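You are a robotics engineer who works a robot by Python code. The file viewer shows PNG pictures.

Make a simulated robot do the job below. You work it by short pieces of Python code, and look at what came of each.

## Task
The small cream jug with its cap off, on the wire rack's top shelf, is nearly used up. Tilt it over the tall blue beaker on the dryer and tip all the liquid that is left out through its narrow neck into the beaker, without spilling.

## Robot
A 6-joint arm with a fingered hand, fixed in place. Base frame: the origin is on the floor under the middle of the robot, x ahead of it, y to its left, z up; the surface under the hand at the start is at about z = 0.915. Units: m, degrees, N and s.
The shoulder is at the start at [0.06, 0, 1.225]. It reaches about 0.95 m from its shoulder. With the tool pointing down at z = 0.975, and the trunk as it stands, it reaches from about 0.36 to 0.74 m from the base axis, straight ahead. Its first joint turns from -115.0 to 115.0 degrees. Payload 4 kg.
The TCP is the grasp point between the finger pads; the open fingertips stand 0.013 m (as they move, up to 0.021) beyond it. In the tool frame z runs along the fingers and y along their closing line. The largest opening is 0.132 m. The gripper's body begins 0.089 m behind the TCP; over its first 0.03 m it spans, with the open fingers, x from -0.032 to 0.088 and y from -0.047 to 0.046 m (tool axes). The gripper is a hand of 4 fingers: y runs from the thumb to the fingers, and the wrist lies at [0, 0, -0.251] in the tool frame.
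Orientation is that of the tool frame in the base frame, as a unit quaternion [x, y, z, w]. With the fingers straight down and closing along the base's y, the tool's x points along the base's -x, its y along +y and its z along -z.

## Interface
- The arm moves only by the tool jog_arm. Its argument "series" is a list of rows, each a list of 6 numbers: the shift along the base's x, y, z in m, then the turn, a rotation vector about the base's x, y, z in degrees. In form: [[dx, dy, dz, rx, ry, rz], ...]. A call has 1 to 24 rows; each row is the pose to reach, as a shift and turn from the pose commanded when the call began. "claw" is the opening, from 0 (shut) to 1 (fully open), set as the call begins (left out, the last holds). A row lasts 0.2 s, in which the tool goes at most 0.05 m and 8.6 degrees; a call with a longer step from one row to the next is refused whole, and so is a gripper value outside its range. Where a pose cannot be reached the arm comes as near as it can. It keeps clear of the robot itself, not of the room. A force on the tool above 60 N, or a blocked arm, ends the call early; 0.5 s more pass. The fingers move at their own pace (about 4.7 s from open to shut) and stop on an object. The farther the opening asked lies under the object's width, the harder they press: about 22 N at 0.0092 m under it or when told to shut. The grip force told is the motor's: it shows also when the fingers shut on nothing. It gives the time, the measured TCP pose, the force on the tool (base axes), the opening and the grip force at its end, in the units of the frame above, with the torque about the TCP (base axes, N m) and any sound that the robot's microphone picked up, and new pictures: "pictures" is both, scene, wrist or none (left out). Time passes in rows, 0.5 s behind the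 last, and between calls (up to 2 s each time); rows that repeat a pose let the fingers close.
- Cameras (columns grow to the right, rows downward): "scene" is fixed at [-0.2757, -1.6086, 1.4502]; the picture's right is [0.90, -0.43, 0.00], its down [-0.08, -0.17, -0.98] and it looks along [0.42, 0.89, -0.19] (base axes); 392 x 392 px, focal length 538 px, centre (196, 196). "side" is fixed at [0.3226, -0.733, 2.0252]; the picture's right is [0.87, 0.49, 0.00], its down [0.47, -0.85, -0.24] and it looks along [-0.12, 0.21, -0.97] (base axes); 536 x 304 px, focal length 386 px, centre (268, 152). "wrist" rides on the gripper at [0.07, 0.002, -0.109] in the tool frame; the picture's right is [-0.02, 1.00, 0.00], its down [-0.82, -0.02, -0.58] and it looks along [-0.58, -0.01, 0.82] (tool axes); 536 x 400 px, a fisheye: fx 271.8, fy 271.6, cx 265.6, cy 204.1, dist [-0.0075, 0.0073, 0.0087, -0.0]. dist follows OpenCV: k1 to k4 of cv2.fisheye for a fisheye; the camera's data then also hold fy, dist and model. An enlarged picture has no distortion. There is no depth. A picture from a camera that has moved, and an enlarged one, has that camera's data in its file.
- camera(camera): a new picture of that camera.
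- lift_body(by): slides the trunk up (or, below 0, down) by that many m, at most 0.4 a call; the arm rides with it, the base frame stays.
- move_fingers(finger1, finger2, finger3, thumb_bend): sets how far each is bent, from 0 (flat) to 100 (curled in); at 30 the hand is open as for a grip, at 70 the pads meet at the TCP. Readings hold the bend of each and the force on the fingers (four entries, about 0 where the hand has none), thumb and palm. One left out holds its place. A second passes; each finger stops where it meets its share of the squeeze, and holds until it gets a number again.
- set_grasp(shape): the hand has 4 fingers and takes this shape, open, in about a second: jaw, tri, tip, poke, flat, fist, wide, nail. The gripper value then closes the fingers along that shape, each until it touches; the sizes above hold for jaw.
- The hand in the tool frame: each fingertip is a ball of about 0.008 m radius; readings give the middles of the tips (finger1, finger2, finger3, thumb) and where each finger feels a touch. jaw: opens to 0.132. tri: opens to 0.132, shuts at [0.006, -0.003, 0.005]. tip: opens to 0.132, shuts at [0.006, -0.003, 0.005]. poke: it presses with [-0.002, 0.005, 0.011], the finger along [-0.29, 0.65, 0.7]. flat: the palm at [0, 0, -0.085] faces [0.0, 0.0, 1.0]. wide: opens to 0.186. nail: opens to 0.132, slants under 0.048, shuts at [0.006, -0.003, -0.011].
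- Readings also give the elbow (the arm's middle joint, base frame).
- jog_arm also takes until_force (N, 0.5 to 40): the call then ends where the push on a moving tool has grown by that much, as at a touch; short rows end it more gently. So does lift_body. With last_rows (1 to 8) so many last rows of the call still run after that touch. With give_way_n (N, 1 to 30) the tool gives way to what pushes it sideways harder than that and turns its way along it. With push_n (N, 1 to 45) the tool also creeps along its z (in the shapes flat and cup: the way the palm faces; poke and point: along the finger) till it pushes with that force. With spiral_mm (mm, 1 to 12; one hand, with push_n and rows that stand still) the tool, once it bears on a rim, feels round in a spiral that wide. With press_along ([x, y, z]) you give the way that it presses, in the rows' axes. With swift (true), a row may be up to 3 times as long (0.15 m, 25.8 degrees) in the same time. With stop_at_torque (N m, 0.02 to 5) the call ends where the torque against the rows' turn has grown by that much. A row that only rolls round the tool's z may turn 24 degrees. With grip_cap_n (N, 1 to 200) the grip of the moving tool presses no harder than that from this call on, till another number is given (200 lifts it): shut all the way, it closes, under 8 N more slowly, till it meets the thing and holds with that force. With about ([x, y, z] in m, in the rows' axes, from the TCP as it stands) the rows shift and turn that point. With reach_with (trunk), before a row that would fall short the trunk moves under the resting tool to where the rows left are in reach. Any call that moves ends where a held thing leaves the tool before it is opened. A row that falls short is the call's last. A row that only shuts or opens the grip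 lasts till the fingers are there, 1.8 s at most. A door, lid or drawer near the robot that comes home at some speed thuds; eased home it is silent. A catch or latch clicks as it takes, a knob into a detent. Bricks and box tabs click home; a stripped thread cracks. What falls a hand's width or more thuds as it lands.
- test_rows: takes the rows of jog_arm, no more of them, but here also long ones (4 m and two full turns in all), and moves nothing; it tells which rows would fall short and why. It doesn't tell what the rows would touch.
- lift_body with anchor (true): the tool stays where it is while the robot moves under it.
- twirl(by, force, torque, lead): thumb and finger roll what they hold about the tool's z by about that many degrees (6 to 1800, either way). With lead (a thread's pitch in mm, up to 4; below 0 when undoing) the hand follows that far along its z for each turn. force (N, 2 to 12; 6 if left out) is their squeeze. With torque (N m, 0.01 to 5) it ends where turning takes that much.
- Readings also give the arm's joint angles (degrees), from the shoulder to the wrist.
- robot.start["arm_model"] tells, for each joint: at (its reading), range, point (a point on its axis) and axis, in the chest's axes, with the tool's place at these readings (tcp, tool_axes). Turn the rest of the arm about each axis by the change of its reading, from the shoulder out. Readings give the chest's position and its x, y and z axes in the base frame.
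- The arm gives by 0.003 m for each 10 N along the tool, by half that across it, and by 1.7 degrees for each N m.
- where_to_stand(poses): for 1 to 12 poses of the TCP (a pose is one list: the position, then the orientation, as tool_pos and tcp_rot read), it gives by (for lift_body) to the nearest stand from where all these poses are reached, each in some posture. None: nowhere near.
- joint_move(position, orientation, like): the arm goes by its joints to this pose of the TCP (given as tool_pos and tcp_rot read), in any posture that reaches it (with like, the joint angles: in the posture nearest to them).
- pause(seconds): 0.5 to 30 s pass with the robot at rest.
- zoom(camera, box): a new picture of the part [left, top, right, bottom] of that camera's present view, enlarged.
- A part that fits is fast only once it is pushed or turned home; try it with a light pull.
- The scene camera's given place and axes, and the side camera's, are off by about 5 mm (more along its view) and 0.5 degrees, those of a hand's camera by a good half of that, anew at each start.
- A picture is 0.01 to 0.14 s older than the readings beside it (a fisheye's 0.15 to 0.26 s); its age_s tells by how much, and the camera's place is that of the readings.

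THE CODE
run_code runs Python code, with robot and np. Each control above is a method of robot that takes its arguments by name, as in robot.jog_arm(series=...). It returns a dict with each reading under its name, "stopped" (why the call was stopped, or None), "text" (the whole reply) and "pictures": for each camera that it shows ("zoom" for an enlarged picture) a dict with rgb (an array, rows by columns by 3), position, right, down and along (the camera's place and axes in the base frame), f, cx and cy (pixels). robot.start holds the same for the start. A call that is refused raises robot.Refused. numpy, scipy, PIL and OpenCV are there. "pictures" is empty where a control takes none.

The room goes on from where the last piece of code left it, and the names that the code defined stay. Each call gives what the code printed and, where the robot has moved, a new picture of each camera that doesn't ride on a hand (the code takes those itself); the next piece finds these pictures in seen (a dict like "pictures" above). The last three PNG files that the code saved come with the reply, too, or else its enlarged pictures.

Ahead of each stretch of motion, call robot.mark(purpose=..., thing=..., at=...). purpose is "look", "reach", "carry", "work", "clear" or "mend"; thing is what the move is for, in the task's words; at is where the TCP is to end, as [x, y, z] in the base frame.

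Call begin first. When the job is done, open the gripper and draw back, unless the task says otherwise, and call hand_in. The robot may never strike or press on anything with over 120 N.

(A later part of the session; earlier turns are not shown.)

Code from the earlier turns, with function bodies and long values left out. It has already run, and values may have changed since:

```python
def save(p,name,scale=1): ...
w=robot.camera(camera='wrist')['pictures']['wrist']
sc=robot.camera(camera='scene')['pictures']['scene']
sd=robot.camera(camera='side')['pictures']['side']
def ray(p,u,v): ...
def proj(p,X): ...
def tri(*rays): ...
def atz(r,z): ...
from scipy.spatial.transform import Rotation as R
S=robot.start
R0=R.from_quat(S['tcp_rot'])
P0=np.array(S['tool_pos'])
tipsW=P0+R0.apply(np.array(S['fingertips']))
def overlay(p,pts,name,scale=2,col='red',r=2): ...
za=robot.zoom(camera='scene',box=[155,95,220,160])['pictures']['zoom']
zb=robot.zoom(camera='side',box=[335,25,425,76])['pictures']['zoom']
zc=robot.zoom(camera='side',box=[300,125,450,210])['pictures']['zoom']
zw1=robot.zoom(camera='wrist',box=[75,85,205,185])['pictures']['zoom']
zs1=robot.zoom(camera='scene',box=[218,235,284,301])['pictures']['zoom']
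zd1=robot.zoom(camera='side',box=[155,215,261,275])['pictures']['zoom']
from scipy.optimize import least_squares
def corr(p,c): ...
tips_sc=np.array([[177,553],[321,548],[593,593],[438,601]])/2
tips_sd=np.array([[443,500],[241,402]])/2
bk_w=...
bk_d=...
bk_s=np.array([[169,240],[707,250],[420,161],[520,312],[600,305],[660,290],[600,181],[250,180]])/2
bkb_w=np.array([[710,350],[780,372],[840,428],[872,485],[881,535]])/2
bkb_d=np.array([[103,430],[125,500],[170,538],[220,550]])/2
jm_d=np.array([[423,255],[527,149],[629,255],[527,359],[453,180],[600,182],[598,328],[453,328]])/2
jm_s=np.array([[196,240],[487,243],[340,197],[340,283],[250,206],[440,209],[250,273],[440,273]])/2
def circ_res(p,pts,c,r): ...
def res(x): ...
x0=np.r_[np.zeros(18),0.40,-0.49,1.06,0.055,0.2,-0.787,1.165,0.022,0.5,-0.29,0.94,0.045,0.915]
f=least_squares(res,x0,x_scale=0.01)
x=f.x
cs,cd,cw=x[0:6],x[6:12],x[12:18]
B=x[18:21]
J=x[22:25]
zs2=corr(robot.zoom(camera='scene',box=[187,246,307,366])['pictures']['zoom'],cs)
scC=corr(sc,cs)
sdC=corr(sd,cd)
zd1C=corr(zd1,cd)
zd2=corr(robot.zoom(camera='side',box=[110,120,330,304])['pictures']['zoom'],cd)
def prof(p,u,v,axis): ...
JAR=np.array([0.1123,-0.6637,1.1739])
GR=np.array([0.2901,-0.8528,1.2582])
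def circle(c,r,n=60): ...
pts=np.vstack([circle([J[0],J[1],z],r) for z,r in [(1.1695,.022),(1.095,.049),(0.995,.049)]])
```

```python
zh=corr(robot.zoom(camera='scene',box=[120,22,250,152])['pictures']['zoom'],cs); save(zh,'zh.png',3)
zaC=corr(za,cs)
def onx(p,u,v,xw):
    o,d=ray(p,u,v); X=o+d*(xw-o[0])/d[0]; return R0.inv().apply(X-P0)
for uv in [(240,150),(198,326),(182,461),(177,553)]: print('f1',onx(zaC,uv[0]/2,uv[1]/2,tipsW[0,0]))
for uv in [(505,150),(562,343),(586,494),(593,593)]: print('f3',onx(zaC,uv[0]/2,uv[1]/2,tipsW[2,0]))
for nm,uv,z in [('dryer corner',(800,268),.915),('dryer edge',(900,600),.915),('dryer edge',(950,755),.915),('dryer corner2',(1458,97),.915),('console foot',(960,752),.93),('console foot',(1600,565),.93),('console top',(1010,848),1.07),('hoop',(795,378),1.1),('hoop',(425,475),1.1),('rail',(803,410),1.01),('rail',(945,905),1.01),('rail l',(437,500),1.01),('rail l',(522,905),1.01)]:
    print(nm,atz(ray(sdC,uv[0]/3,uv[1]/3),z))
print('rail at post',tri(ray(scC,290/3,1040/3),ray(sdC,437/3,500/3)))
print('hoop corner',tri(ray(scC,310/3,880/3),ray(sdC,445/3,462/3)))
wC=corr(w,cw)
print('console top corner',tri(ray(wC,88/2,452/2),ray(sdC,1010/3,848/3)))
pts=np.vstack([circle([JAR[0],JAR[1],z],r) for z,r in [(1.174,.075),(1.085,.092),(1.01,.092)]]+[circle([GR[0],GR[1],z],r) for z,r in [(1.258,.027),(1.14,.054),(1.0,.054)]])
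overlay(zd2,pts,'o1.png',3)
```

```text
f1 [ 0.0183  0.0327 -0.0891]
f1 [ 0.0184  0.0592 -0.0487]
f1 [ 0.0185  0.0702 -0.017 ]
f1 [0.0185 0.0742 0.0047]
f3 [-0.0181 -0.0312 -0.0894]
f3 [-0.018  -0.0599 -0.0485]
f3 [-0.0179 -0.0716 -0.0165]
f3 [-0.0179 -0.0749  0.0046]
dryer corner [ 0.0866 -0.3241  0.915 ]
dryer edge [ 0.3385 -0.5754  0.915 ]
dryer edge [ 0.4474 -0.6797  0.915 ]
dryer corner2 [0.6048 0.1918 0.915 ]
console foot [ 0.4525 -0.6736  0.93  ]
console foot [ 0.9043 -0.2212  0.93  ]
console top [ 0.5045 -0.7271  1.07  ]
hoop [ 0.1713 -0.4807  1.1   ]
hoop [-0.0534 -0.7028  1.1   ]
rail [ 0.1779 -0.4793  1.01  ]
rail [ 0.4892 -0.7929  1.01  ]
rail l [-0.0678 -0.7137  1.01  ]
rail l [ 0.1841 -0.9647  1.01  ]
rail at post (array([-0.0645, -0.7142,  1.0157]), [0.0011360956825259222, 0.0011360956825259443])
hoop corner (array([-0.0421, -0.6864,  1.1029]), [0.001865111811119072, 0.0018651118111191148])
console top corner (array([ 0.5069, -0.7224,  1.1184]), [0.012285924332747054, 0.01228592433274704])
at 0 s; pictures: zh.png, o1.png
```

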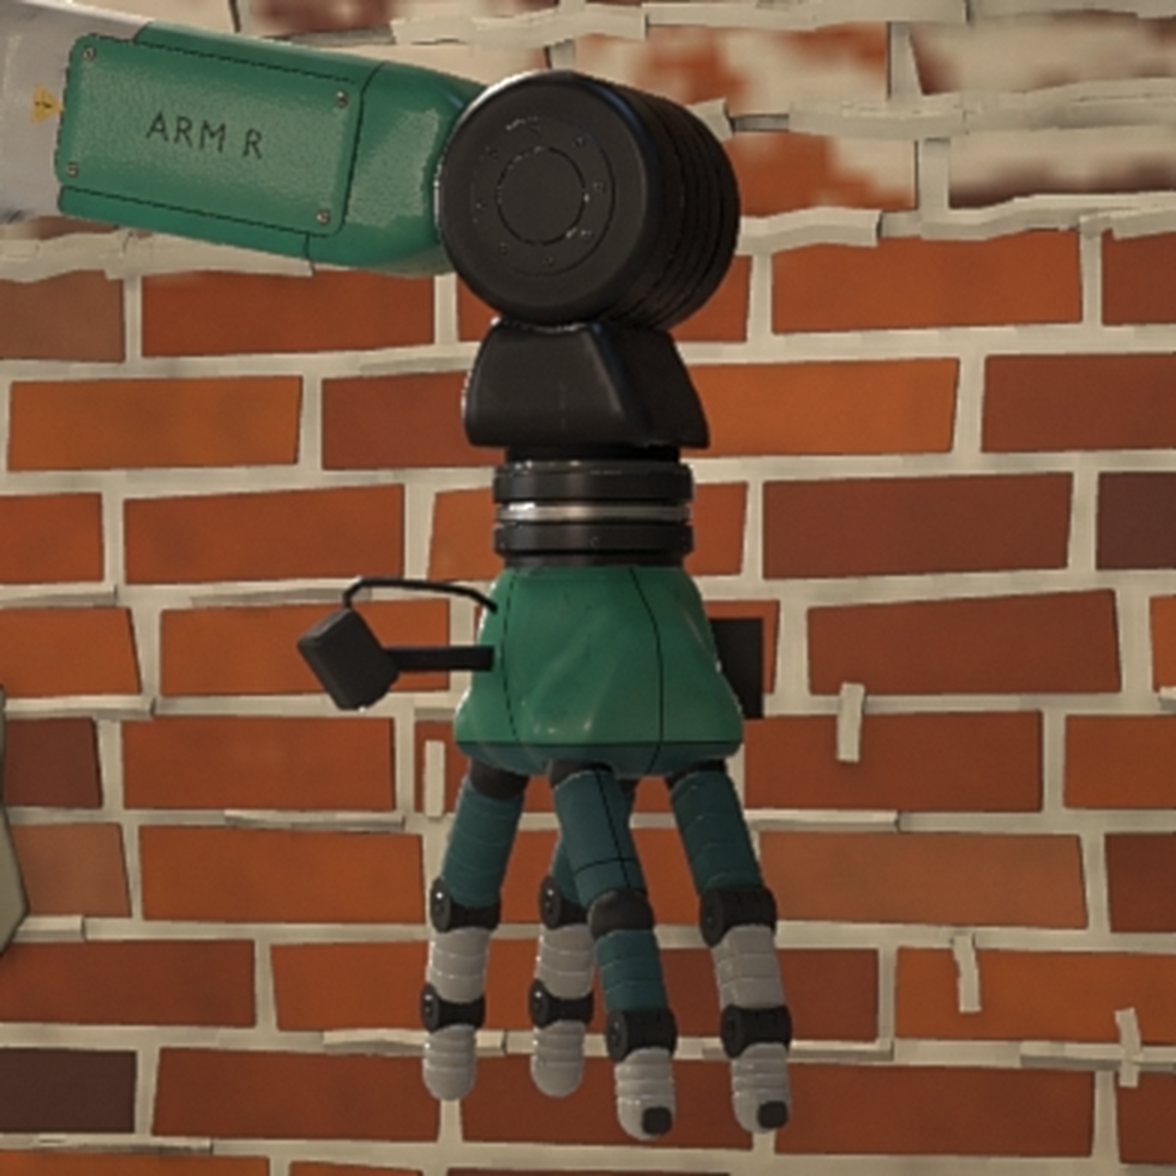

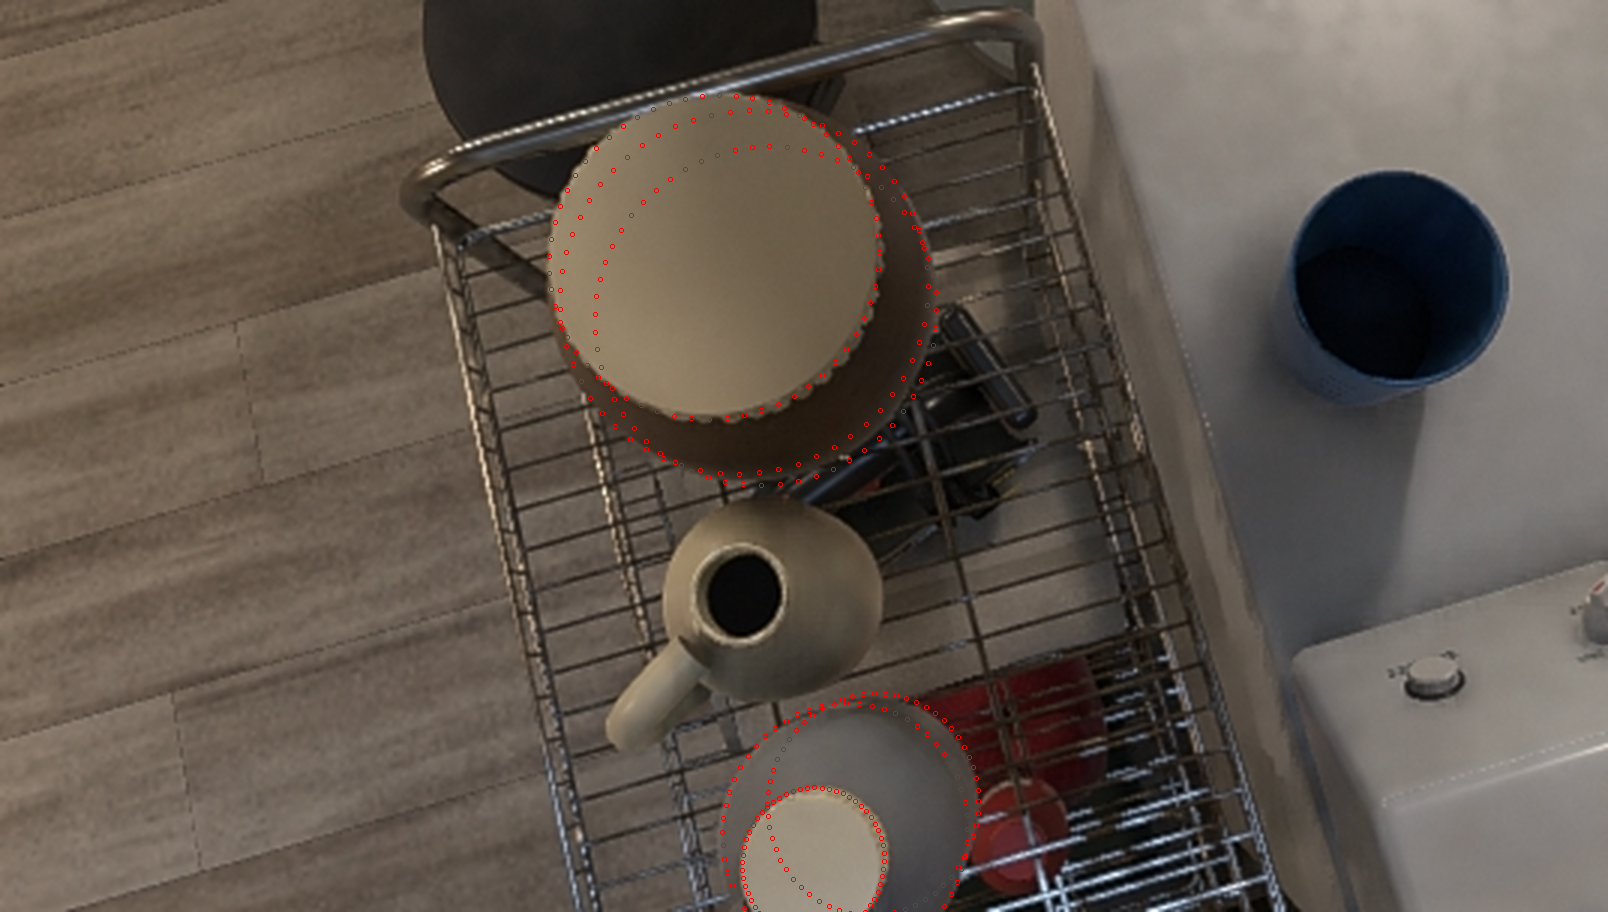

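```python
AM=S['arm_model']; IDX=[0,1,3,4,5,6]
q_at=np.array(AM['at'])[IDX]; PT=np.array(AM['point'])[IDX]; AX=np.array(AM['axis'])[IDX]; AX/=np.linalg.norm(AX,axis=1)[:,None]
RNG=np.array(AM['range'])[IDX]; CH=np.array(S['chest position'])
def fk(q,ch=None):
    ch=CH if ch is None else ch
    Rm=np.eye(3); t=np.zeros(3); js=[]
    for i in range(6):
        js.append(Rm@PT[i]+t+ch)
        Ri=R.from_rotvec(AX[i]*np.radians(q[i]-q_at[i])).as_matrix()
        t=t+Rm@(PT[i]-Ri@PT[i]); Rm=Rm@Ri
    return Rm@np.array(AM['tcp'])+t+ch, R.from_matrix(Rm@np.array(AM['tool_axes']).T), np.array(js)
def ik(p,Rt,q0,ch=None):
    def r(q):
        a,b,_=fk(q,ch); return np.r_[a-p,0.25*(b*Rt.inv()).as_rotvec()]
    s=least_squares(r,np.array(q0,float)); return s.x,np.linalg.norm(s.fun)
def ori(phi,al):
    # phi: azimuth from the jug to the wrist; al: pitch down; camera on the underside
    ph,a=np.radians(phi),np.radians(al); far=-np.array([np.cos(ph),np.sin(ph),0]); up=np.array([0,0,1.])
    z=np.cos(a)*far-np.sin(a)*up; x_=-(np.sin(a)*far+np.cos(a)*up)
    return R.from_matrix(np.stack([x_,np.cross(z,x_),z],1))
def hand_spheres(op):
    q=np.radians(np.array([8.4,-34,-24])*(1-op)+np.array([34,-14.5,-10])*op); a=np.cumsum(q)
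    P=[np.array([0.032,-0.089])]
    for L,an in zip((0.049,0.034,0.022),a): P.append(P[-1]+L*np.array([np.sin(an),np.cos(an)]))
    sp=[];nm=[]
    for sx in (1,-1):
        for sy in (1,-1):
            for k,(r0,r1) in enumerate([(0.0105,0.0115),(0.0115,0.0105),(0.0095,0.008)]):
                for s in np.linspace(0,1,5):
                    y,z=P[k]*(1-s)+P[k+1]*s; sp.append([sx*0.018,sy*y,z,r0*(1-s)+r1*s]); nm.append(f'f{sx}{sy}_{k}')
    for x_ in (-0.022,0,0.022):
        for y in (-0.034,-0.012,0.012,0.034):
            for z in (-0.098,-0.115,-0.13): sp.append([x_,y,z,0.014]); nm.append('palm')
    for y in (-0.008,0.012): sp.append([0.076,y,-0.117,0.019]); nm.append('cam')
    sp.append([0.05,0,-0.117,0.01]); nm.append('cam')
    for z,r_ in ((-0.15,0.032),(-0.175,0.036),(-0.2,0.044),(-0.251,0.056)): sp.append([0,0,z,r_]); nm.append('wrist')
    return np.array(sp),nm,P[-1]
def rev_sd(X,c,prof_):
    # signed distance to a solid of revolution; prof_ = [(r,z)...] bottom to top
    X=np.atleast_2d(X); Q=np.stack([np.hypot(X[:,0]-c[0],X[:,1]-c[1]),X[:,2]],1)
    pr=np.array([(0,prof_[0][1])]+list(prof_)+[(0,prof_[-1][1])]); d=np.full(len(Q),9.)
    for a,b in zip(pr[:-1],pr[1:]):
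        t=np.clip((Q-a)@(b-a)/((b-a)@(b-a)),0,1); d=np.minimum(d,np.linalg.norm(Q-a-t[:,None]*(b-a),axis=1))
    p=np.array(prof_); ins=(Q[:,1]>p[0,1])&(Q[:,1]<p[-1,1])&(Q[:,0]<np.interp(Q[:,1],p[:,1],p[:,0]))
    return np.where(ins,-d,d)
def seg_sd(X,a,b,r):
    a=np.array(a);b=np.array(b);t=np.clip((X-a)@(b-a)/((b-a)@(b-a)),0,1); return np.linalg.norm(X-a-t[:,None]*(b-a),axis=1)-r
def box45(X,lo,hi):
    U=np.stack([(X[:,0]+X[:,1])/2**.5,(X[:,0]-X[:,1])/2**.5,X[:,2]],1); lo=np.array(lo);hi=np.array(hi)
    d=np.maximum(lo-U,U-hi); return np.linalg.norm(np.maximum(d,0),axis=1)+np.minimum(d.max(1),0)
JUGP=[(0.043,0.985),(0.048,0.996),(0.048,1.097),(0.040,1.124),(0.022,1.144),(0.022,1.1695)]
OB={'jar':lambda X:rev_sd(X,JAR,[(0.085,0.985),(0.091,1.005),(0.092,1.085),(0.089,1.118),(0.075,1.147),(0.075,1.174)]),
 'grey':lambda X:rev_sd(X,GR,[(0.054,0.985),(0.054,1.141),(0.044,1.186),(0.027,1.22),(0.027,1.258)]),
 'beaker':lambda X:rev_sd(X,B,[(0.0486,0.915),(0.056,1.066)]),
 'hoop':lambda X:np.minimum(seg_sd(X,(-0.053,-0.703,1.105),(0.175,-0.478,1.105),0.012),seg_sd(X,(0.175,-0.478,0.5),(0.175,-0.478,1.105),0.012)),
 'rail':lambda X:seg_sd(X,(0.178,-0.479,1.016),(0.489,-0.793,1.016),0.004),
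 'dryer':lambda X:box45(X,(-0.168,0.29,0),(0.57,1.0,0.915)),
 'console':lambda X:box45(X,(-0.168,0.796,0),(0.57,1.0,1.11)),
 'cap':lambda X:rev_sd(X,x[26:29],[(0.027,0.915),(0.027,0.94)])}
def clear_hand(p,Rt,op,obs):
    sp,nm,_=hand_spheres(op); W=p+Rt.apply(sp[:,:3]); out={}
    for k,fn in obs.items():
        d=fn(W)-sp[:,3]; i=d.argmin(); out[k]=(round(float(d[i]),4),nm[i])
    return out
for op in (0,0.27,0.5,0.6,0.73,1): print(op,hand_spheres(op)[2])
jug_ob={'jug':lambda X:rev_sd(X,J,JUGP)}
for phi in (90,100):
  for al in (55,58,62):
    Rg=ori(phi,al); pg=np.array([J[0],J[1],1.154])-Rg.apply([0,0,0.0105])
    q,e=ik(pg,Rg,[80,60,30,0,55,-90]); c=clear_hand(pg,Rg,0.55,{**OB,**jug_ob})
    print(phi,al,q.round(1),round(e,4),{k:c[k] for k in ('jar','grey','jug')})
```

```text
0 [0.0077 0.0044]
0.27 [0.0249 0.0096]
0.5 [0.0404 0.0113]
0.6 [0.0472 0.0112]
0.73 [0.0562 0.0102]
1 [0.0744 0.0054]
90 55 [ 77.5  58.4  44.  -10.3  43.7 -72.2] 0.0 {'jar': (0.0062, 'f1-1_1'), 'grey': (0.0105, 'f-11_2'), 'jug': (0.0092, 'f11_2')}
90 58 [ 77.7  61.9  34.9  -8.2  52.1 -74.5] 0.0 {'jar': (0.0083, 'f1-1_1'), 'grey': (0.0099, 'f-11_2'), 'jug': (0.0099, 'f11_2')}
90 62 [ 78.   71.2  12.5  -6.   68.4 -77.2] 0.003 {'jar': (0.0113, 'f1-1_1'), 'grey': (0.0093, 'f-11_2'), 'jug': (0.0107, 'f11_2')}
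100 55 [ 79.8  57.6  45.7  -0.2  41.7 -89.7] 0.0 {'jar': (0.0109, 'f1-1_0'), 'grey': (0.0151, 'f-11_2'), 'jug': (0.0092, 'f11_2')}
100 58 [ 79.8  60.9  37.   -0.1  50.1 -89.8] 0.0 {'jar': (0.0139, 'f1-1_0'), 'grey': (0.0145, 'f-11_2'), 'jug': (0.0099, 'f1-1_2')}
100 62 [ 79.8  71.2  12.5  -0.1  68.1 -89.8] 0.0014 {'jar': (0.0172, 'f1-1_1'), 'grey': (0.0138, 'f-11_2'), 'jug': (0.0107, 'f11_2')}
at 0 s; pictures: none, as the robot has not moved
```

```python
from scipy.spatial.transform import Slerp
from scipy.interpolate import PchipInterpolator, CubicSpline
up=np.array([0,0,1.]); HJ=0.1845
def chain(poses,q0,show=1):
    q=np.array(q0,float); out=[]
    for i,(p,Rt) in enumerate(poses):
        q,e=ik(p,Rt,q); out.append(q)
        if show and (i%show==0 or i==len(poses)-1): print(i,p.round(3),q.round(0),'' if e<1e-4 else e,'LIM' if ((q<RNG[:,0]+3)|(q>RNG[:,1]-3)).any() else '')
    return np.array(out)
def neckpose(xy,zbase,phi,al=58):
    Rg=ori(phi,al); return np.array([xy[0],xy[1],zbase+0.169])-Rg.apply([0,0,0.0105]),Rg
def bodypose(xy,zbase,phi,al,h=0.072):
    Rg=ori(phi,al); return np.array([xy[0],xy[1],zbase+h])+Rg.apply([0,0,0.004]),Rg
for phi2,D in ((60,(0.28,-0.37)),(75,(0.24,-0.36)),(45,(0.30,-0.36))):
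    print('---',phi2)
    al2=20
    ps=[neckpose(J,0.985,100),neckpose((0.25,-0.73),1.04,85),neckpose((0.29,-0.62),1.12,75),neckpose((0.28,-0.5),1.13,phi2),neckpose(D,1.05,phi2),neckpose(D,0.915,phi2)]
    a,b=neckpose(D,0.915,phi2),bodypose(D,0.915,phi2,al2)
    for s in (0.33,0.66,1): ps.append((a[0]*(1-s)+b[0]*s,ori(phi2,58*(1-s)+al2*s)))
    pd=np.array([np.sin(np.radians(phi2)),-np.cos(np.radians(phi2)),0]); ax=np.cross(up,pd)
    lip0=np.array([D[0],D[1],0.915+HJ])+0.02*pd
    for th,back,hh in ((20,0.1,0.12),(45,0.04,0.08),(70,0.02,0.05),(90,0.015,0.035),(120,0.015,0.02),(155,0.015,0.015)):
        Rt=R.from_rotvec(ax*np.radians(th)); lip=B-back*pd+hh*up
        ps.append((lip+Rt.apply(b[0]-lip0),Rt*b[1]))
    chain(ps,[80,60,37,0,50,-90])
```

```text
--- 60
0 [ 0.2   -0.782  1.163] [ 80.  61.  37.  -0.  50. -90.]  
1 [ 0.25  -0.724  1.218] [ 71.  50.  49. -16.  52. -59.]  
2 [ 0.291 -0.615  1.298] [ 61.  35.  65. -25.  59. -37.]  
3 [ 0.283 -0.495  1.308] [ 53.  22.  85. -33.  64. -10.]  
4 [ 0.283 -0.365  1.228] [ 41.  13. 115. -41.  53.  14.]  
5 [ 0.283 -0.365  1.093] [ 41.  27. 125. -59.  37.  41.]  
6 [ 0.281 -0.368  1.058] [ 35.  36. 128. -79.  45.  68.]  
7 [ 0.28  -0.371  1.022] [ 30.  48. 127. -87.  57.  85.]  
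8 [ 0.278 -0.373  0.986] [ 27.  62. 122. -88.  70.  95.]  
9 [ 0.258 -0.418  1.086] [ 34.  49. 120. -83.  72.  57.]  
10 [ 0.278 -0.429  1.08 ] [ 33.  55. 108. -75.  80.  26.]  
11 [ 0.278 -0.43   1.096] [ 33.  58. 102. -73.  89.   0.]  
12 [ 0.283 -0.432  1.121] [ 33.  60. 100. -74.  96. -20.]  
13 [ 0.305 -0.445  1.16 ] [ 33.  61.  96. -80. 105. -51.]  
14 [ 0.355 -0.474  1.193] [ 33.  63.  91. -93. 109. -91.]  
--- 75
0 [ 0.2   -0.782  1.163] [ 80.  61.  37.  -0.  50. -90.]  
1 [ 0.25  -0.724  1.218] [ 71.  50.  49. -16.  52. -59.]  
2 [ 0.291 -0.615  1.298] [ 61.  35.  65. -25.  59. -37.]  
3 [ 0.281 -0.495  1.308] [ 55.  17.  92. -31.  53. -25.]  
4 [ 0.241 -0.355  1.228] [ 46.   4. 127. -45.  40.   2.]  
5 [ 0.241 -0.355  1.093] [ 46.  21. 139. -85.  27.  49.]  
6 [ 0.241 -0.358  1.058] [  40.   32.  144. -111.   43.   85.]  LIM
7 [ 0.24  -0.361  1.022] [  34.   48.  145. -116.   62.  104.]  LIM
8 [ 0.239 -0.364  0.986] [  29.   64.  140. -111.   78.  114.]  
9 [ 0.243 -0.456  1.086] [  41.   47.  131. -108.   70.   66.]  
10 [ 0.265 -0.462  1.08 ] [ 38.  52. 120. -96.  75.  35.]  
11 [ 0.266 -0.463  1.096] [ 36.  55. 115. -91.  83.   9.]  
12 [ 0.271 -0.464  1.121] [ 36.  56. 113. -91.  90. -11.]  
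13 [ 0.295 -0.47   1.16 ] [ 35.  58. 110. -95.  99. -41.]  
14 [ 0.352 -0.485  1.193] [  34.   59.  105. -105.  104.  -80.]  
--- 45
0 [ 0.2   -0.782  1.163] [ 80.  61.  37.  -0.  50. -90.]  
1 [ 0.25  -0.724  1.218] [ 71.  50.  49. -16.  52. -59.]  
2 [ 0.291 -0.615  1.298] [ 61.  35.  65. -25.  59. -37.]  
3 [ 0.284 -0.496  1.308] [ 52.  27.  76. -33.  75.   1.]  
4 [ 0.304 -0.356  1.228] [ 38.  19. 106. -36.  65.  26.]  
5 [ 0.304 -0.356  1.093] [ 38.  31. 116. -46.  47.  43.]  
6 [ 0.302 -0.358  1.058] [ 33.  40. 116. -58.  54.  61.]  
7 [ 0.3   -0.36   1.022] [ 29.  51. 113. -65.  63.  73.]  
8 [ 0.297 -0.363  0.986] [ 26.  64. 107. -68.  73.  81.]  
9 [ 0.282 -0.385  1.086] [ 30.  52. 106. -63.  80.  49.]  
10 [ 0.298 -0.401  1.08 ] [ 32.  60.  93. -59.  90.  19.]  
11 [ 0.299 -0.402  1.096] [ 32.  63.  87. -59.  99.  -7.]  
12 [ 0.302 -0.405  1.121] [ 32.  65.  84. -61. 106. -27.]  
13 [ 0.32  -0.423  1.16 ] [ 33.  66.  80. -70. 115. -61.]  LIM
14 [ 0.362 -0.464  1.193] [  33.   69.   73.  -85.  117. -104.]  LIM
at 0 s; pictures: none, as the robot has not moved
```

```python
cmdP=P0.copy(); cmdR=R0
def mkpath(keys,u=None):
    P=np.array([k[0] for k in keys]); Rs=[k[1] for k in keys]
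    if u is None:
        d=[max(np.linalg.norm(P[i+1]-P[i]),0.25*(Rs[i+1]*Rs[i].inv()).magnitude(),1e-4) for i in range(len(P)-1)]
        u=np.r_[0,np.cumsum(d)]
    u=np.array(u,float)/u[-1]
    fp=PchipInterpolator(u,P); Q=np.array([r.as_quat() for r in Rs])
    for i in range(1,len(Q)):
        if Q[i]@Q[i-1]<0: Q[i]*=-1
    fq=PchipInterpolator(u,Q)
    return lambda s:(fp(s),R.from_quat(fq(s)))
def ease(n,a=0.3,b=0.3):
    t=np.linspace(0,1,2001); v=np.minimum(1,np.minimum(t/a if a else 1,(1-t)/b if b else 1))*np.ones_like(t); s=np.cumsum(v); s=(s-s[0])/(s[-1]-s[0])
    return np.interp(np.arange(1,n+1)/n,t,s)
def rows_of(poses):
    return [list(map(float,np.r_[p-cmdP,np.degrees((Rt*cmdR.inv()).as_rotvec())])) for p,Rt in poses]
def steps(poses):
    ps=[(cmdP,cmdR)]+list(poses)
    return round(max(np.linalg.norm(b[0]-a[0]) for a,b in zip(ps,ps[1:])),4),round(max(np.degrees((b[1]*a[1].inv()).magnitude()) for a,b in zip(ps,ps[1:])),2)
def go(poses,**kw):
    global cmdP,cmdR,last
    last=robot.jog_arm(series=rows_of(poses),**kw)
    if last['stopped']: cmdP=np.array(last['tool_pos']); cmdR=R.from_quat(last['tcp_rot'])
    else: cmdP,cmdR=np.array(poses[-1][0]),poses[-1][1]
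    print(last['text']); print('err',(np.array(last['tool_pos'])-poses[-1][0]).round(4),np.degrees((R.from_quat(last['tcp_rot'])*poses[-1][1].inv()).as_rotvec()).round(2))
    return last
def minclear(poses,op,obs):
    out={}
    for i,(p,Rt) in enumerate(poses):
        o=op[i] if hasattr(op,'__len__') else op
        for k,v in clear_hand(p,Rt,o,obs).items():
            if k not in out or v[0]<out[k][0]: out[k]=v+(i,)
    return {k:v for k,v in out.items() if v[0]<0.06}
pg,Rg=neckpose(J,0.985,100)
appr=ori(100,68).apply([0,0,1])
pre=pg-0.06*appr
path=mkpath([(cmdP,cmdR),(np.array([0.225,-0.62,1.325]),Slerp([0,1],R.concatenate([cmdR,Rg]))(0.8)),(pg-0.11*appr,Rg),(pre,Rg)])
poses=[path(s) for s in ease(19,0.2,0.35)]
print(steps(poses),minclear(poses,0.55,{**OB,**jug_ob}))
chain(poses,q_at,6)
t=robot.test_rows(series=rows_of(poses+[(pg,Rg)])); print(t['text'])
```

```text
(np.float64(0.0435), np.float64(8.38)) {'jar': (0.0292, 'f1-1_2', 18), 'grey': (0.0502, 'f-11_2', 18), 'jug': (0.0385, 'f1-1_2', 18)}
0 [ 0.314 -0.267  1.336] [  46.    4.   97.    0.   78. -135.]  
6 [ 0.264 -0.468  1.333] [  68.   15.   86.    3.   63. -119.]  
12 [ 0.202 -0.697  1.3  ] [ 79.  41.  52.   1.  57. -94.]  
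18 [ 0.196 -0.76   1.219] [ 80.  54.  42.  -0.  52. -90.]  
every row is in reach
fingertips at the last pose, as now bent (base frame): [[0.269, -0.757, 1.149], [0.275, -0.787, 1.168], [0.129, -0.813, 1.168], [0.124, -0.783, 1.149]]
at 0 s; pictures: scene, side
```

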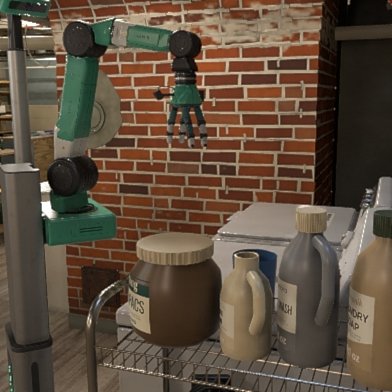

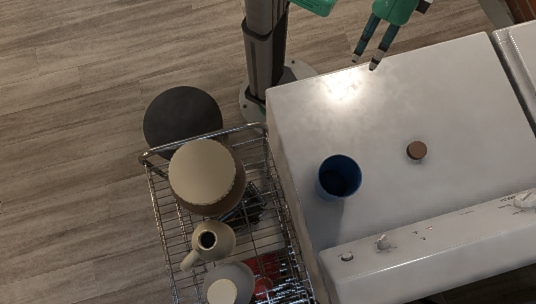

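```python
robot.mark(purpose='reach',thing='small cream jug',at=[float(v) for v in pg])
r=go(poses,claw=0.55,pictures='wrist')
def tipsnow(r): return np.array(r['tool_pos'])+R.from_quat(r['tcp_rot']).apply(np.array(r['fingertips']))
T1=tipsnow(r); r1=r
w1=robot.camera(camera='wrist')['pictures']['wrist']
pts=np.vstack([T1,circle(J,0.0221,24)])
overlay(corr(w1,cw),pts,'w1.png')
s1=robot.zoom(camera='scene',box=[200,195,295,290])['pictures']['zoom']; overlay(corr(s1,cs),pts,'s1.png',3)
d1=robot.zoom(camera='side',box=[140,192,272,267])['pictures']['zoom']; overlay(corr(d1,cd),pts,'d1.png')
print(proj(corr(s1,cs),T1)*3,proj(corr(d1,cd),T1)*2)
```

```text
clock: 4.2
tool_pos: [0.1954, -0.7612, 1.218]
tcp_rot: [0.617, 0.738, -0.176, 0.21]
ft_force: [-0.1, -0.4, 0.3]
wrist_torque: [-0.01, -0.06, -0.01]
width: 0.072
gripper_force: 0.0
shape: jaw
bend: [48.0, 48.0, 48.0, 48.0]
finger forces: [0.0, 0.1, 0.1, 0.0, 0.1, 0.0]
fingertips: [[0.0182, 0.0441, 0.0052], [-0.0177, 0.044, 0.0052], [-0.0181, -0.0429, 0.0046], [0.0187, -0.0439, 0.0047]]
joint angles: [80.0, 54.1, 0.0, 41.6, 0.0, 52.6, -90.3]
elbow: [0.1188, -0.3321, 1.4233]
joints allow a turn about the tool's z of: [260.0, -80.0]
trunk travel left (down, up): [-0.932, 0.058]
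chest position: [-0.0004, 0.0003, 1.2239]
chest axes: [[1.0, 0.0, 0.0], [0.0, 1.0, -0.0001], [0.0, 0.0001, 1.0]]
err [-0.0004 -0.0015 -0.0005] [0.19 0.07 0.2 ]
[[630.0962 421.7414]
 [764.9173 338.3005]
 [308.5448 415.8997]
 [171.094  505.1546]] [[735.1532 296.0178]
 [684.9699 409.2314]
 [363.3861 293.5491]
 [420.6247 180.9609]]
at 4 s; pictures: scene, side, w1.png, s1.png, d1.png
```

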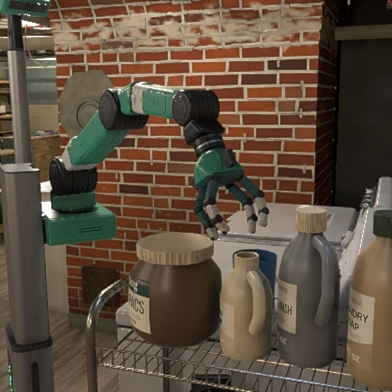

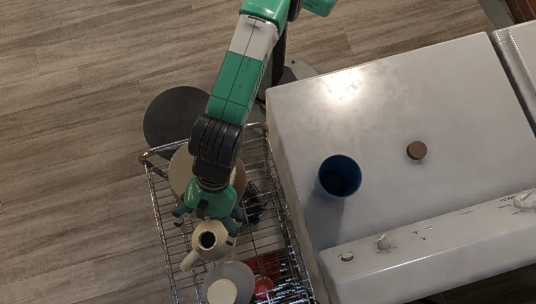

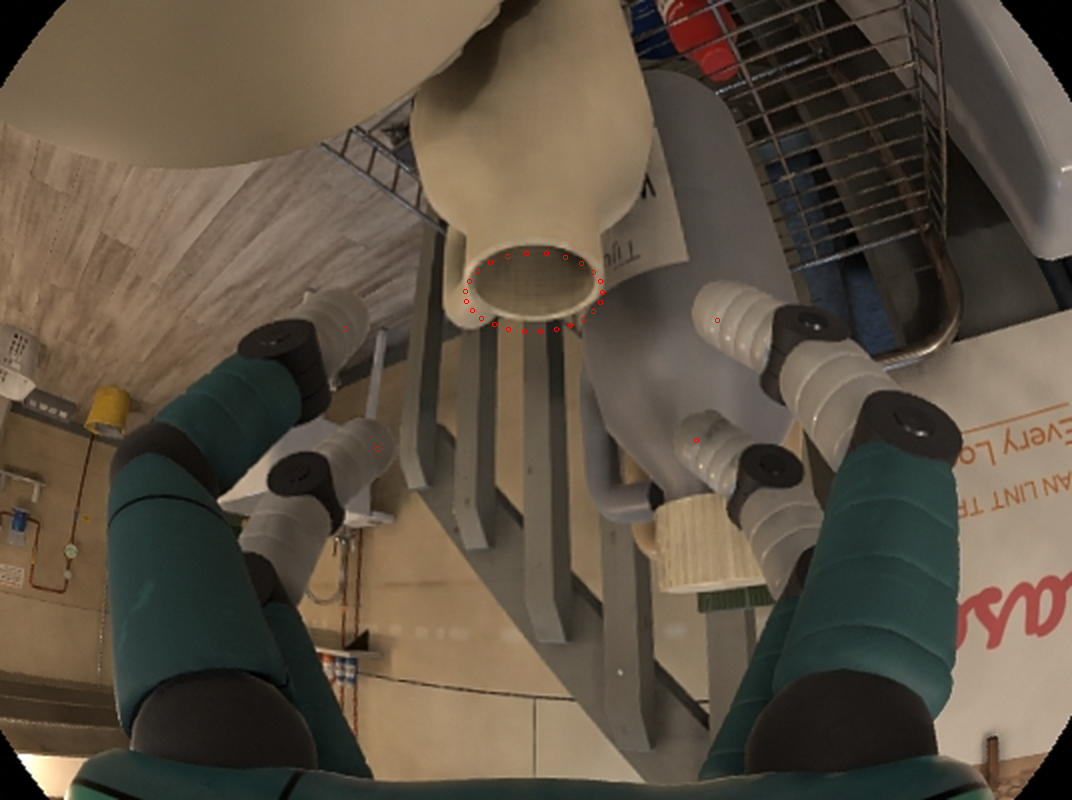

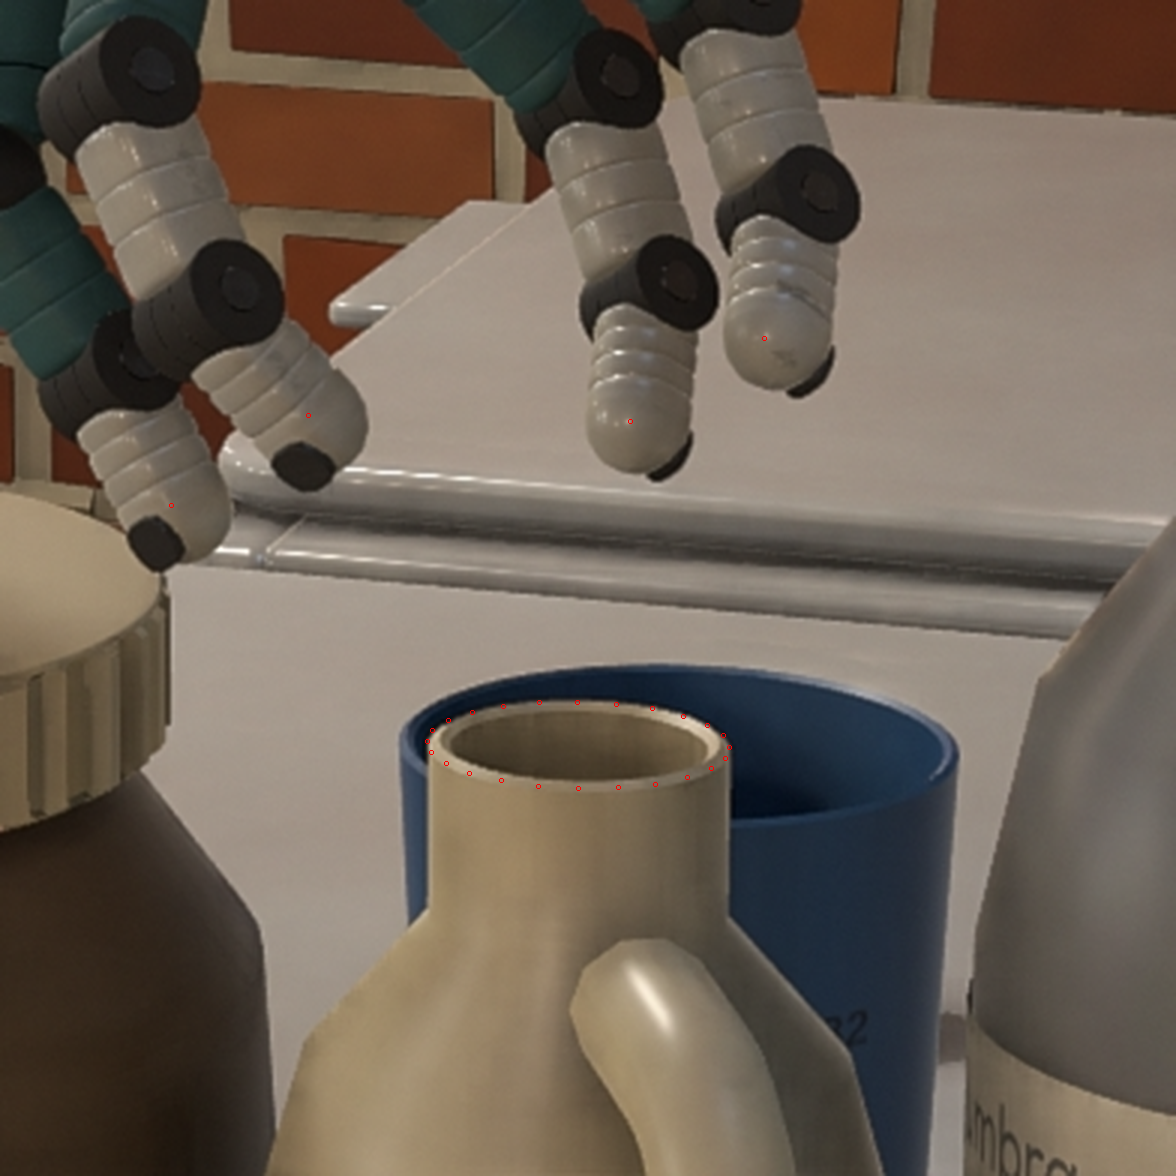

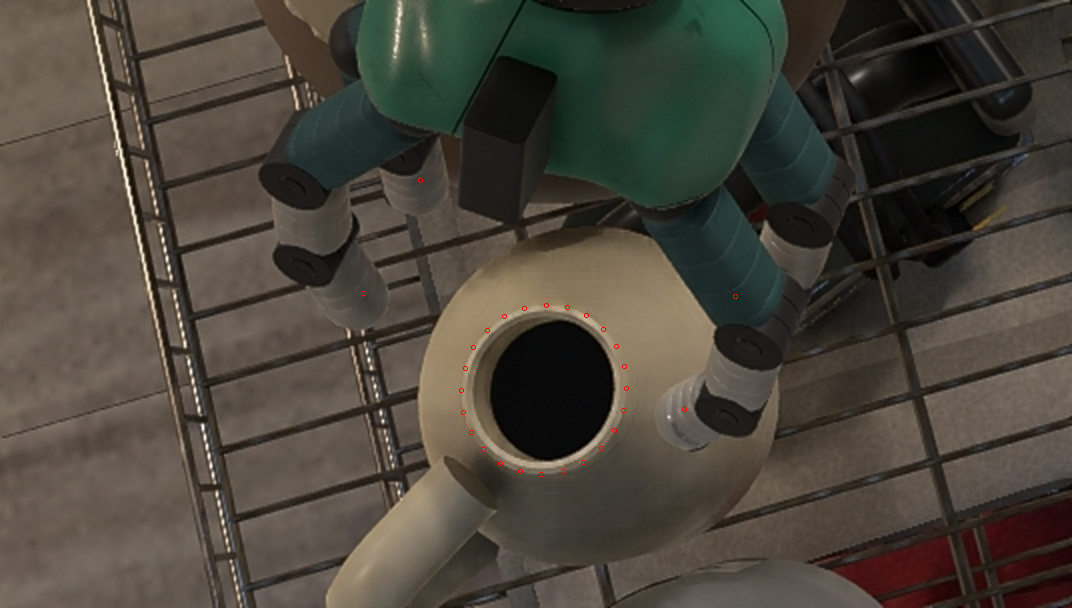

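```python
zw2=robot.zoom(camera='wrist',box=[135,60,395,290])['pictures']['zoom']
overlay(zw2,np.vstack([T1,circle(J,0.0221,24)]),'zw2.png'); print(proj(zw2,T1)*2)
P1=np.array(r1['tool_pos']);R1=R.from_quat(r1['tcp_rot'])
def ontoolx(p,u,v,xt):
    o,d=ray(p,u,v); o=R1.inv().apply(o-P1); d=R1.inv().apply(d); return o+d*(xt-o[0])/d[0]
s1C=corr(s1,cs)
for uv,xt in [((592,92),.018),((649,291),.018),((638,421),.018),((118,88),-.018),((208,308),-.018),((313,424),-.018)]: print(ontoolx(s1C,(uv[0]-8)/3,(uv[1]-3)/3,xt))
```

```text
[[882.2228 494.3061]
 [837.0963 709.0448]
 [277.4661 722.9491]
 [218.3667 506.1197]]
[ 0.018   0.0584 -0.0489]
[ 0.018   0.0553 -0.0154]
[0.018  0.0442 0.0047]
[-0.018  -0.0571 -0.0487]
[-0.018  -0.0547 -0.0142]
[-0.018  -0.0437  0.0053]
at 4 s; pictures: zw2.png
```

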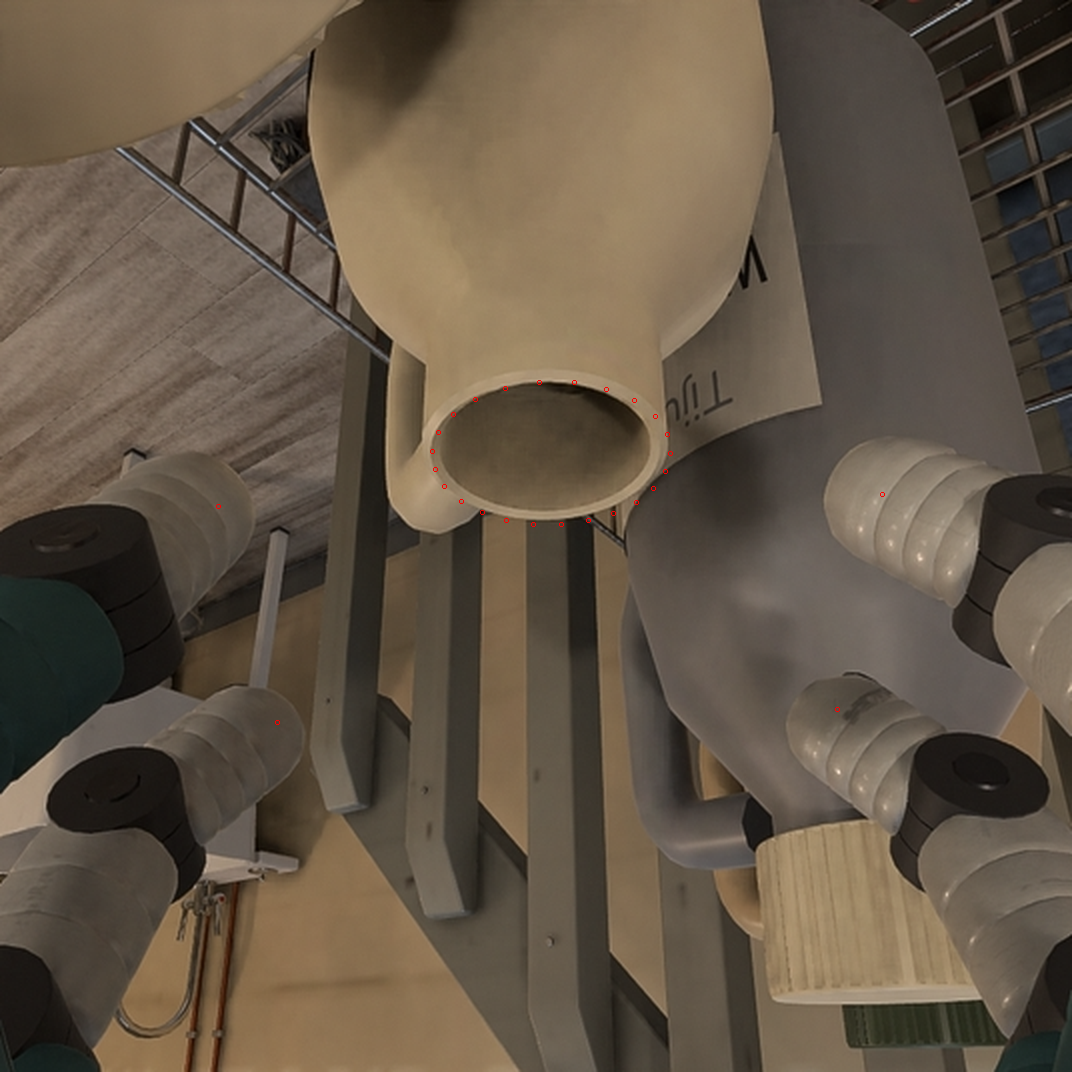

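```python
def corrw(p,c,Rt): return corr(p,np.r_[Rt.apply(c[:3]),Rt.apply(c[3:])])
tips_s1=np.array([[638,421],[778,336],[313,424],[177,511]])/3
tips_d1=np.array([[686,420],[357,299],[414,185]])/2
tips_w2=np.array([[890,498],[837,724],[250,737],[187,511]])/2
jm_w=np.array([[423,445],[668,440],[543,368],[545,520],[460,389],[630,388],[460,498],[630,496]])/2
def res2(x):
    cs,cd,ct=x[0:6],x[6:12],x[12:18]; J=x[22:25];rj=x[25]
    xx=x.copy(); xx[12:15]=R0.apply(ct[:3]); xx[15:18]=R0.apply(ct[3:])
    r=list(res(xx))
    r+=list((proj(corr(s1,cs),T1)-tips_s1).ravel()/s1['f']/0.0008)
    r+=list((proj(corr(d1,cd),T1[1:])-tips_d1).ravel()/d1['f']/0.0012)
    pw=corrw(zw2,ct,R1)
    r+=list((proj(pw,T1)-tips_w2).ravel()/zw2['f']/0.012)
    r+=list(circ_res(pw,jm_w,J,rj)/0.003)
    return np.array(r)
x1=x.copy(); x1[12:18]=0
f=least_squares(res2,x1,x_scale=0.01); x=f.x
print(f.cost); print(x[:18].reshape(3,6)); print('beaker',x[18:22],'jug',x[22:26],'cap',x[26:29],x[29:])
print(np.sqrt(np.diag(np.linalg.inv(f.jac.T@f.jac)))[18:])
dJ=x[22:25]-J
cs,cd,ct=x[0:6],x[6:12],x[12:18]; B=x[18:21].copy();J=x[22:25].copy(); JAR=JAR+dJ; GR=GR+dJ
def finger_pts(op):
    yt=0.008+0.066*op
    def pts(q):
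        a=np.cumsum([q[0],q[1],0.62*q[1]]); P=[np.array([0.032,-0.089])]
        for L,an in zip((0.0485,0.034,0.0225),a): P.append(P[-1]+L*np.array([np.sin(an),np.cos(an)]))
        return P
    s=least_squares(lambda q:pts(q)[-1]-[yt,0.005],[0.6,-0.5]); return pts(s.x)
from functools import lru_cache
_old=hand_spheres
@lru_cache(None)
def _hs(op):
    sp,nm,_=_old(op); P=finger_pts(op); i=0
    for sx in (1,-1):
        for sy in (1,-1):
            for k in range(3):
                for s in np.linspace(0,1,5):
                    y,z=P[k]*(1-s)+P[k+1]*s; sp[i,1:3]=sy*y,z; i+=1
    return sp,nm,P[-1]
def hand_spheres(op): return _hs(round(float(op),2))
for op in (0.27,0.55,0.73,1): print(op,np.array(finger_pts(op)).ravel())
ZS=J[2]-HJ
def neckpose(xy,zbase,phi,al=58):
    Rg=ori(phi,al); return np.array([xy[0],xy[1],zbase+0.170])-Rg.apply([0,0,0.005]),Rg
pg,Rg=neckpose(J,ZS,100)
path=mkpath([(cmdP,cmdR),(pg,Rg)]); poses=[path(s) for s in ease(6)]
print(pg,steps(poses),minclear(poses,0.55,{**OB,**jug_ob}))
print(pg+Rg.apply([[.018,.026,.005],[-.018,.026,.005]]))
```

```text
17.462621872594312
[[-0.0024  0.0074  0.0015  0.009   0.006   0.0069]
 [ 0.003  -0.001   0.0011 -0.0025  0.0012  0.0011]
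 [-0.0016  0.0012  0.0045 -0.0024 -0.0019 -0.0002]]
beaker [ 0.3957 -0.4922  1.0656  0.0558] jug [ 0.2007 -0.785   1.1693  0.022 ] cap [ 0.5675 -0.2803  0.9389] [0.0483 0.9148]
[0.0008 0.0008 0.001  0.0002 0.0004 0.0005 0.0004 0.0001 0.0024 0.0024 0.0054 0.0011 0.0033]
0.27 [ 0.032  -0.089   0.0508 -0.0443  0.0408 -0.0118  0.0258  0.005 ]
0.55 [ 0.032  -0.089   0.0586 -0.0484  0.0554 -0.0146  0.0443  0.005 ]
0.73 [ 0.032  -0.089   0.0613 -0.0503  0.0631 -0.0164  0.0562  0.005 ]
1 [ 0.032  -0.089   0.0602 -0.0496  0.071  -0.0173  0.074   0.005 ]
[ 0.2002 -0.7824  1.159 ] (np.float64(0.0152), np.float64(0.0)) {'jar': (0.0135, 'f1-1_0', 5), 'grey': (0.015, 'f-11_2', 5), 'jug': (0.0113, 'f1-1_2', 5)}
[[ 0.2236 -0.7655  1.1452]
 [ 0.2289 -0.7955  1.1643]]
at 4 s; pictures: none, as the robot has not moved
```

```python
robot.mark(purpose='reach',thing='small cream jug',at=[float(v) for v in pg])
r=go(poses,claw=0.45)
ok=(not r['stopped']) and np.linalg.norm(np.array(r['tool_pos'])-pg)<0.0025 and np.linalg.norm(r['ft_force'])<2
if ok:
    r=go([(pg,Rg)],claw=0.0,grip_cap_n=16)
def looks(sbox,dbox,pts=[]):
    global wv,sv,dv
    Rt=R.from_quat(last['tcp_rot'])
    wv=corrw(robot.camera(camera='wrist')['pictures']['wrist'],ct,Rt); overlay(wv,pts,'w.png')
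    sv=corr(robot.zoom(camera='scene',box=sbox)['pictures']['zoom'],cs); overlay(sv,pts,'s.png',2.5)
    dv=corr(robot.zoom(camera='side',box=dbox)['pictures']['zoom'],cd); overlay(dv,pts,'d.png')
looks([175,215,325,365],[140,200,272,275],np.vstack([circle(J,0.022,16),circle([J[0],J[1],0.996],0.048,24)]))
```

```text
clock: 5.9
tool_pos: [0.1993, -0.7818, 1.1568]
tcp_rot: [0.617, 0.738, -0.176, 0.209]
ft_force: [0.5, 0.1, 0.1]
wrist_torque: [-0.02, -0.01, 0.02]
width: 0.0598
gripper_force: 0.1
shape: jaw
bend: [52.0, 52.0, 52.0, 52.0]
finger forces: [0.0, 0.0, 0.0, 0.0, 0.1, 0.0]
fingertips: [[0.0179, 0.0379, 0.0048], [-0.0181, 0.0384, 0.0055], [-0.0177, -0.0382, 0.0052], [0.0185, -0.0379, 0.0053]]
joint angles: [80.0, 61.3, 0.0, 37.4, 0.1, 49.6, -90.3]
elbow: [0.1228, -0.3522, 1.3783]
joints allow a turn about the tool's z of: [260.0, -80.0]
trunk travel left (down, up): [-0.932, 0.058]
chest position: [-0.0004, 0.0001, 1.2239]
chest axes: [[1.0, 0.0, 0.0], [0.0, 1.0, 0.0001], [0.0, -0.0001, 1.0]]
err [-0.0009  0.0006 -0.0022] [0.26 0.16 0.18]
clock: 7.9
tool_pos: [0.1976, -0.7814, 1.1587]
tcp_rot: [0.616, 0.739, -0.174, 0.209]
ft_force: [0.8, 0.9, 2.3]
mean force: [-0.1, -0.11, 0.66]
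wrist_torque: [0.22, -0.07, 0.02]
width: 0.0315
gripper_force: 10.1
shape: jaw
bend: [60.0, 62.0, 61.0, 61.0]
finger forces: [7.8, 6.3, 6.2, 0.0, 7.0, 0.0]
fingertips: [[0.0179, 0.0254, 0.0044], [-0.0183, 0.0218, 0.0051], [-0.0182, -0.0213, 0.0045], [0.0192, -0.021, 0.0049]]
touch: [[0.0198, 0.0248, 0.0139], [-0.0158, 0.0166, 0.0035], [-0.0148, -0.0188, 0.0031], [0.018, -0.0183, 0.0078]]
joint angles: [80.0, 61.4, 0.0, 37.0, 0.3, 50.1, -90.4]
elbow: [0.1196, -0.3532, 1.3788]
joints allow a turn about the tool's z of: [260.0, -80.0]
trunk travel left (down, up): [-0.932, 0.058]
chest position: [-0.0005, 0.0005, 1.224]
chest axes: [[1.0, 0.0, 0.0001], [0.0, 1.0, -0.0002], [-0.0001, 0.0002, 1.0]]
err [-0.0026  0.001  -0.0003] [0.43 0.06 0.38]
at 8 s; pictures: scene, side, w.png, s.png, d.png
```

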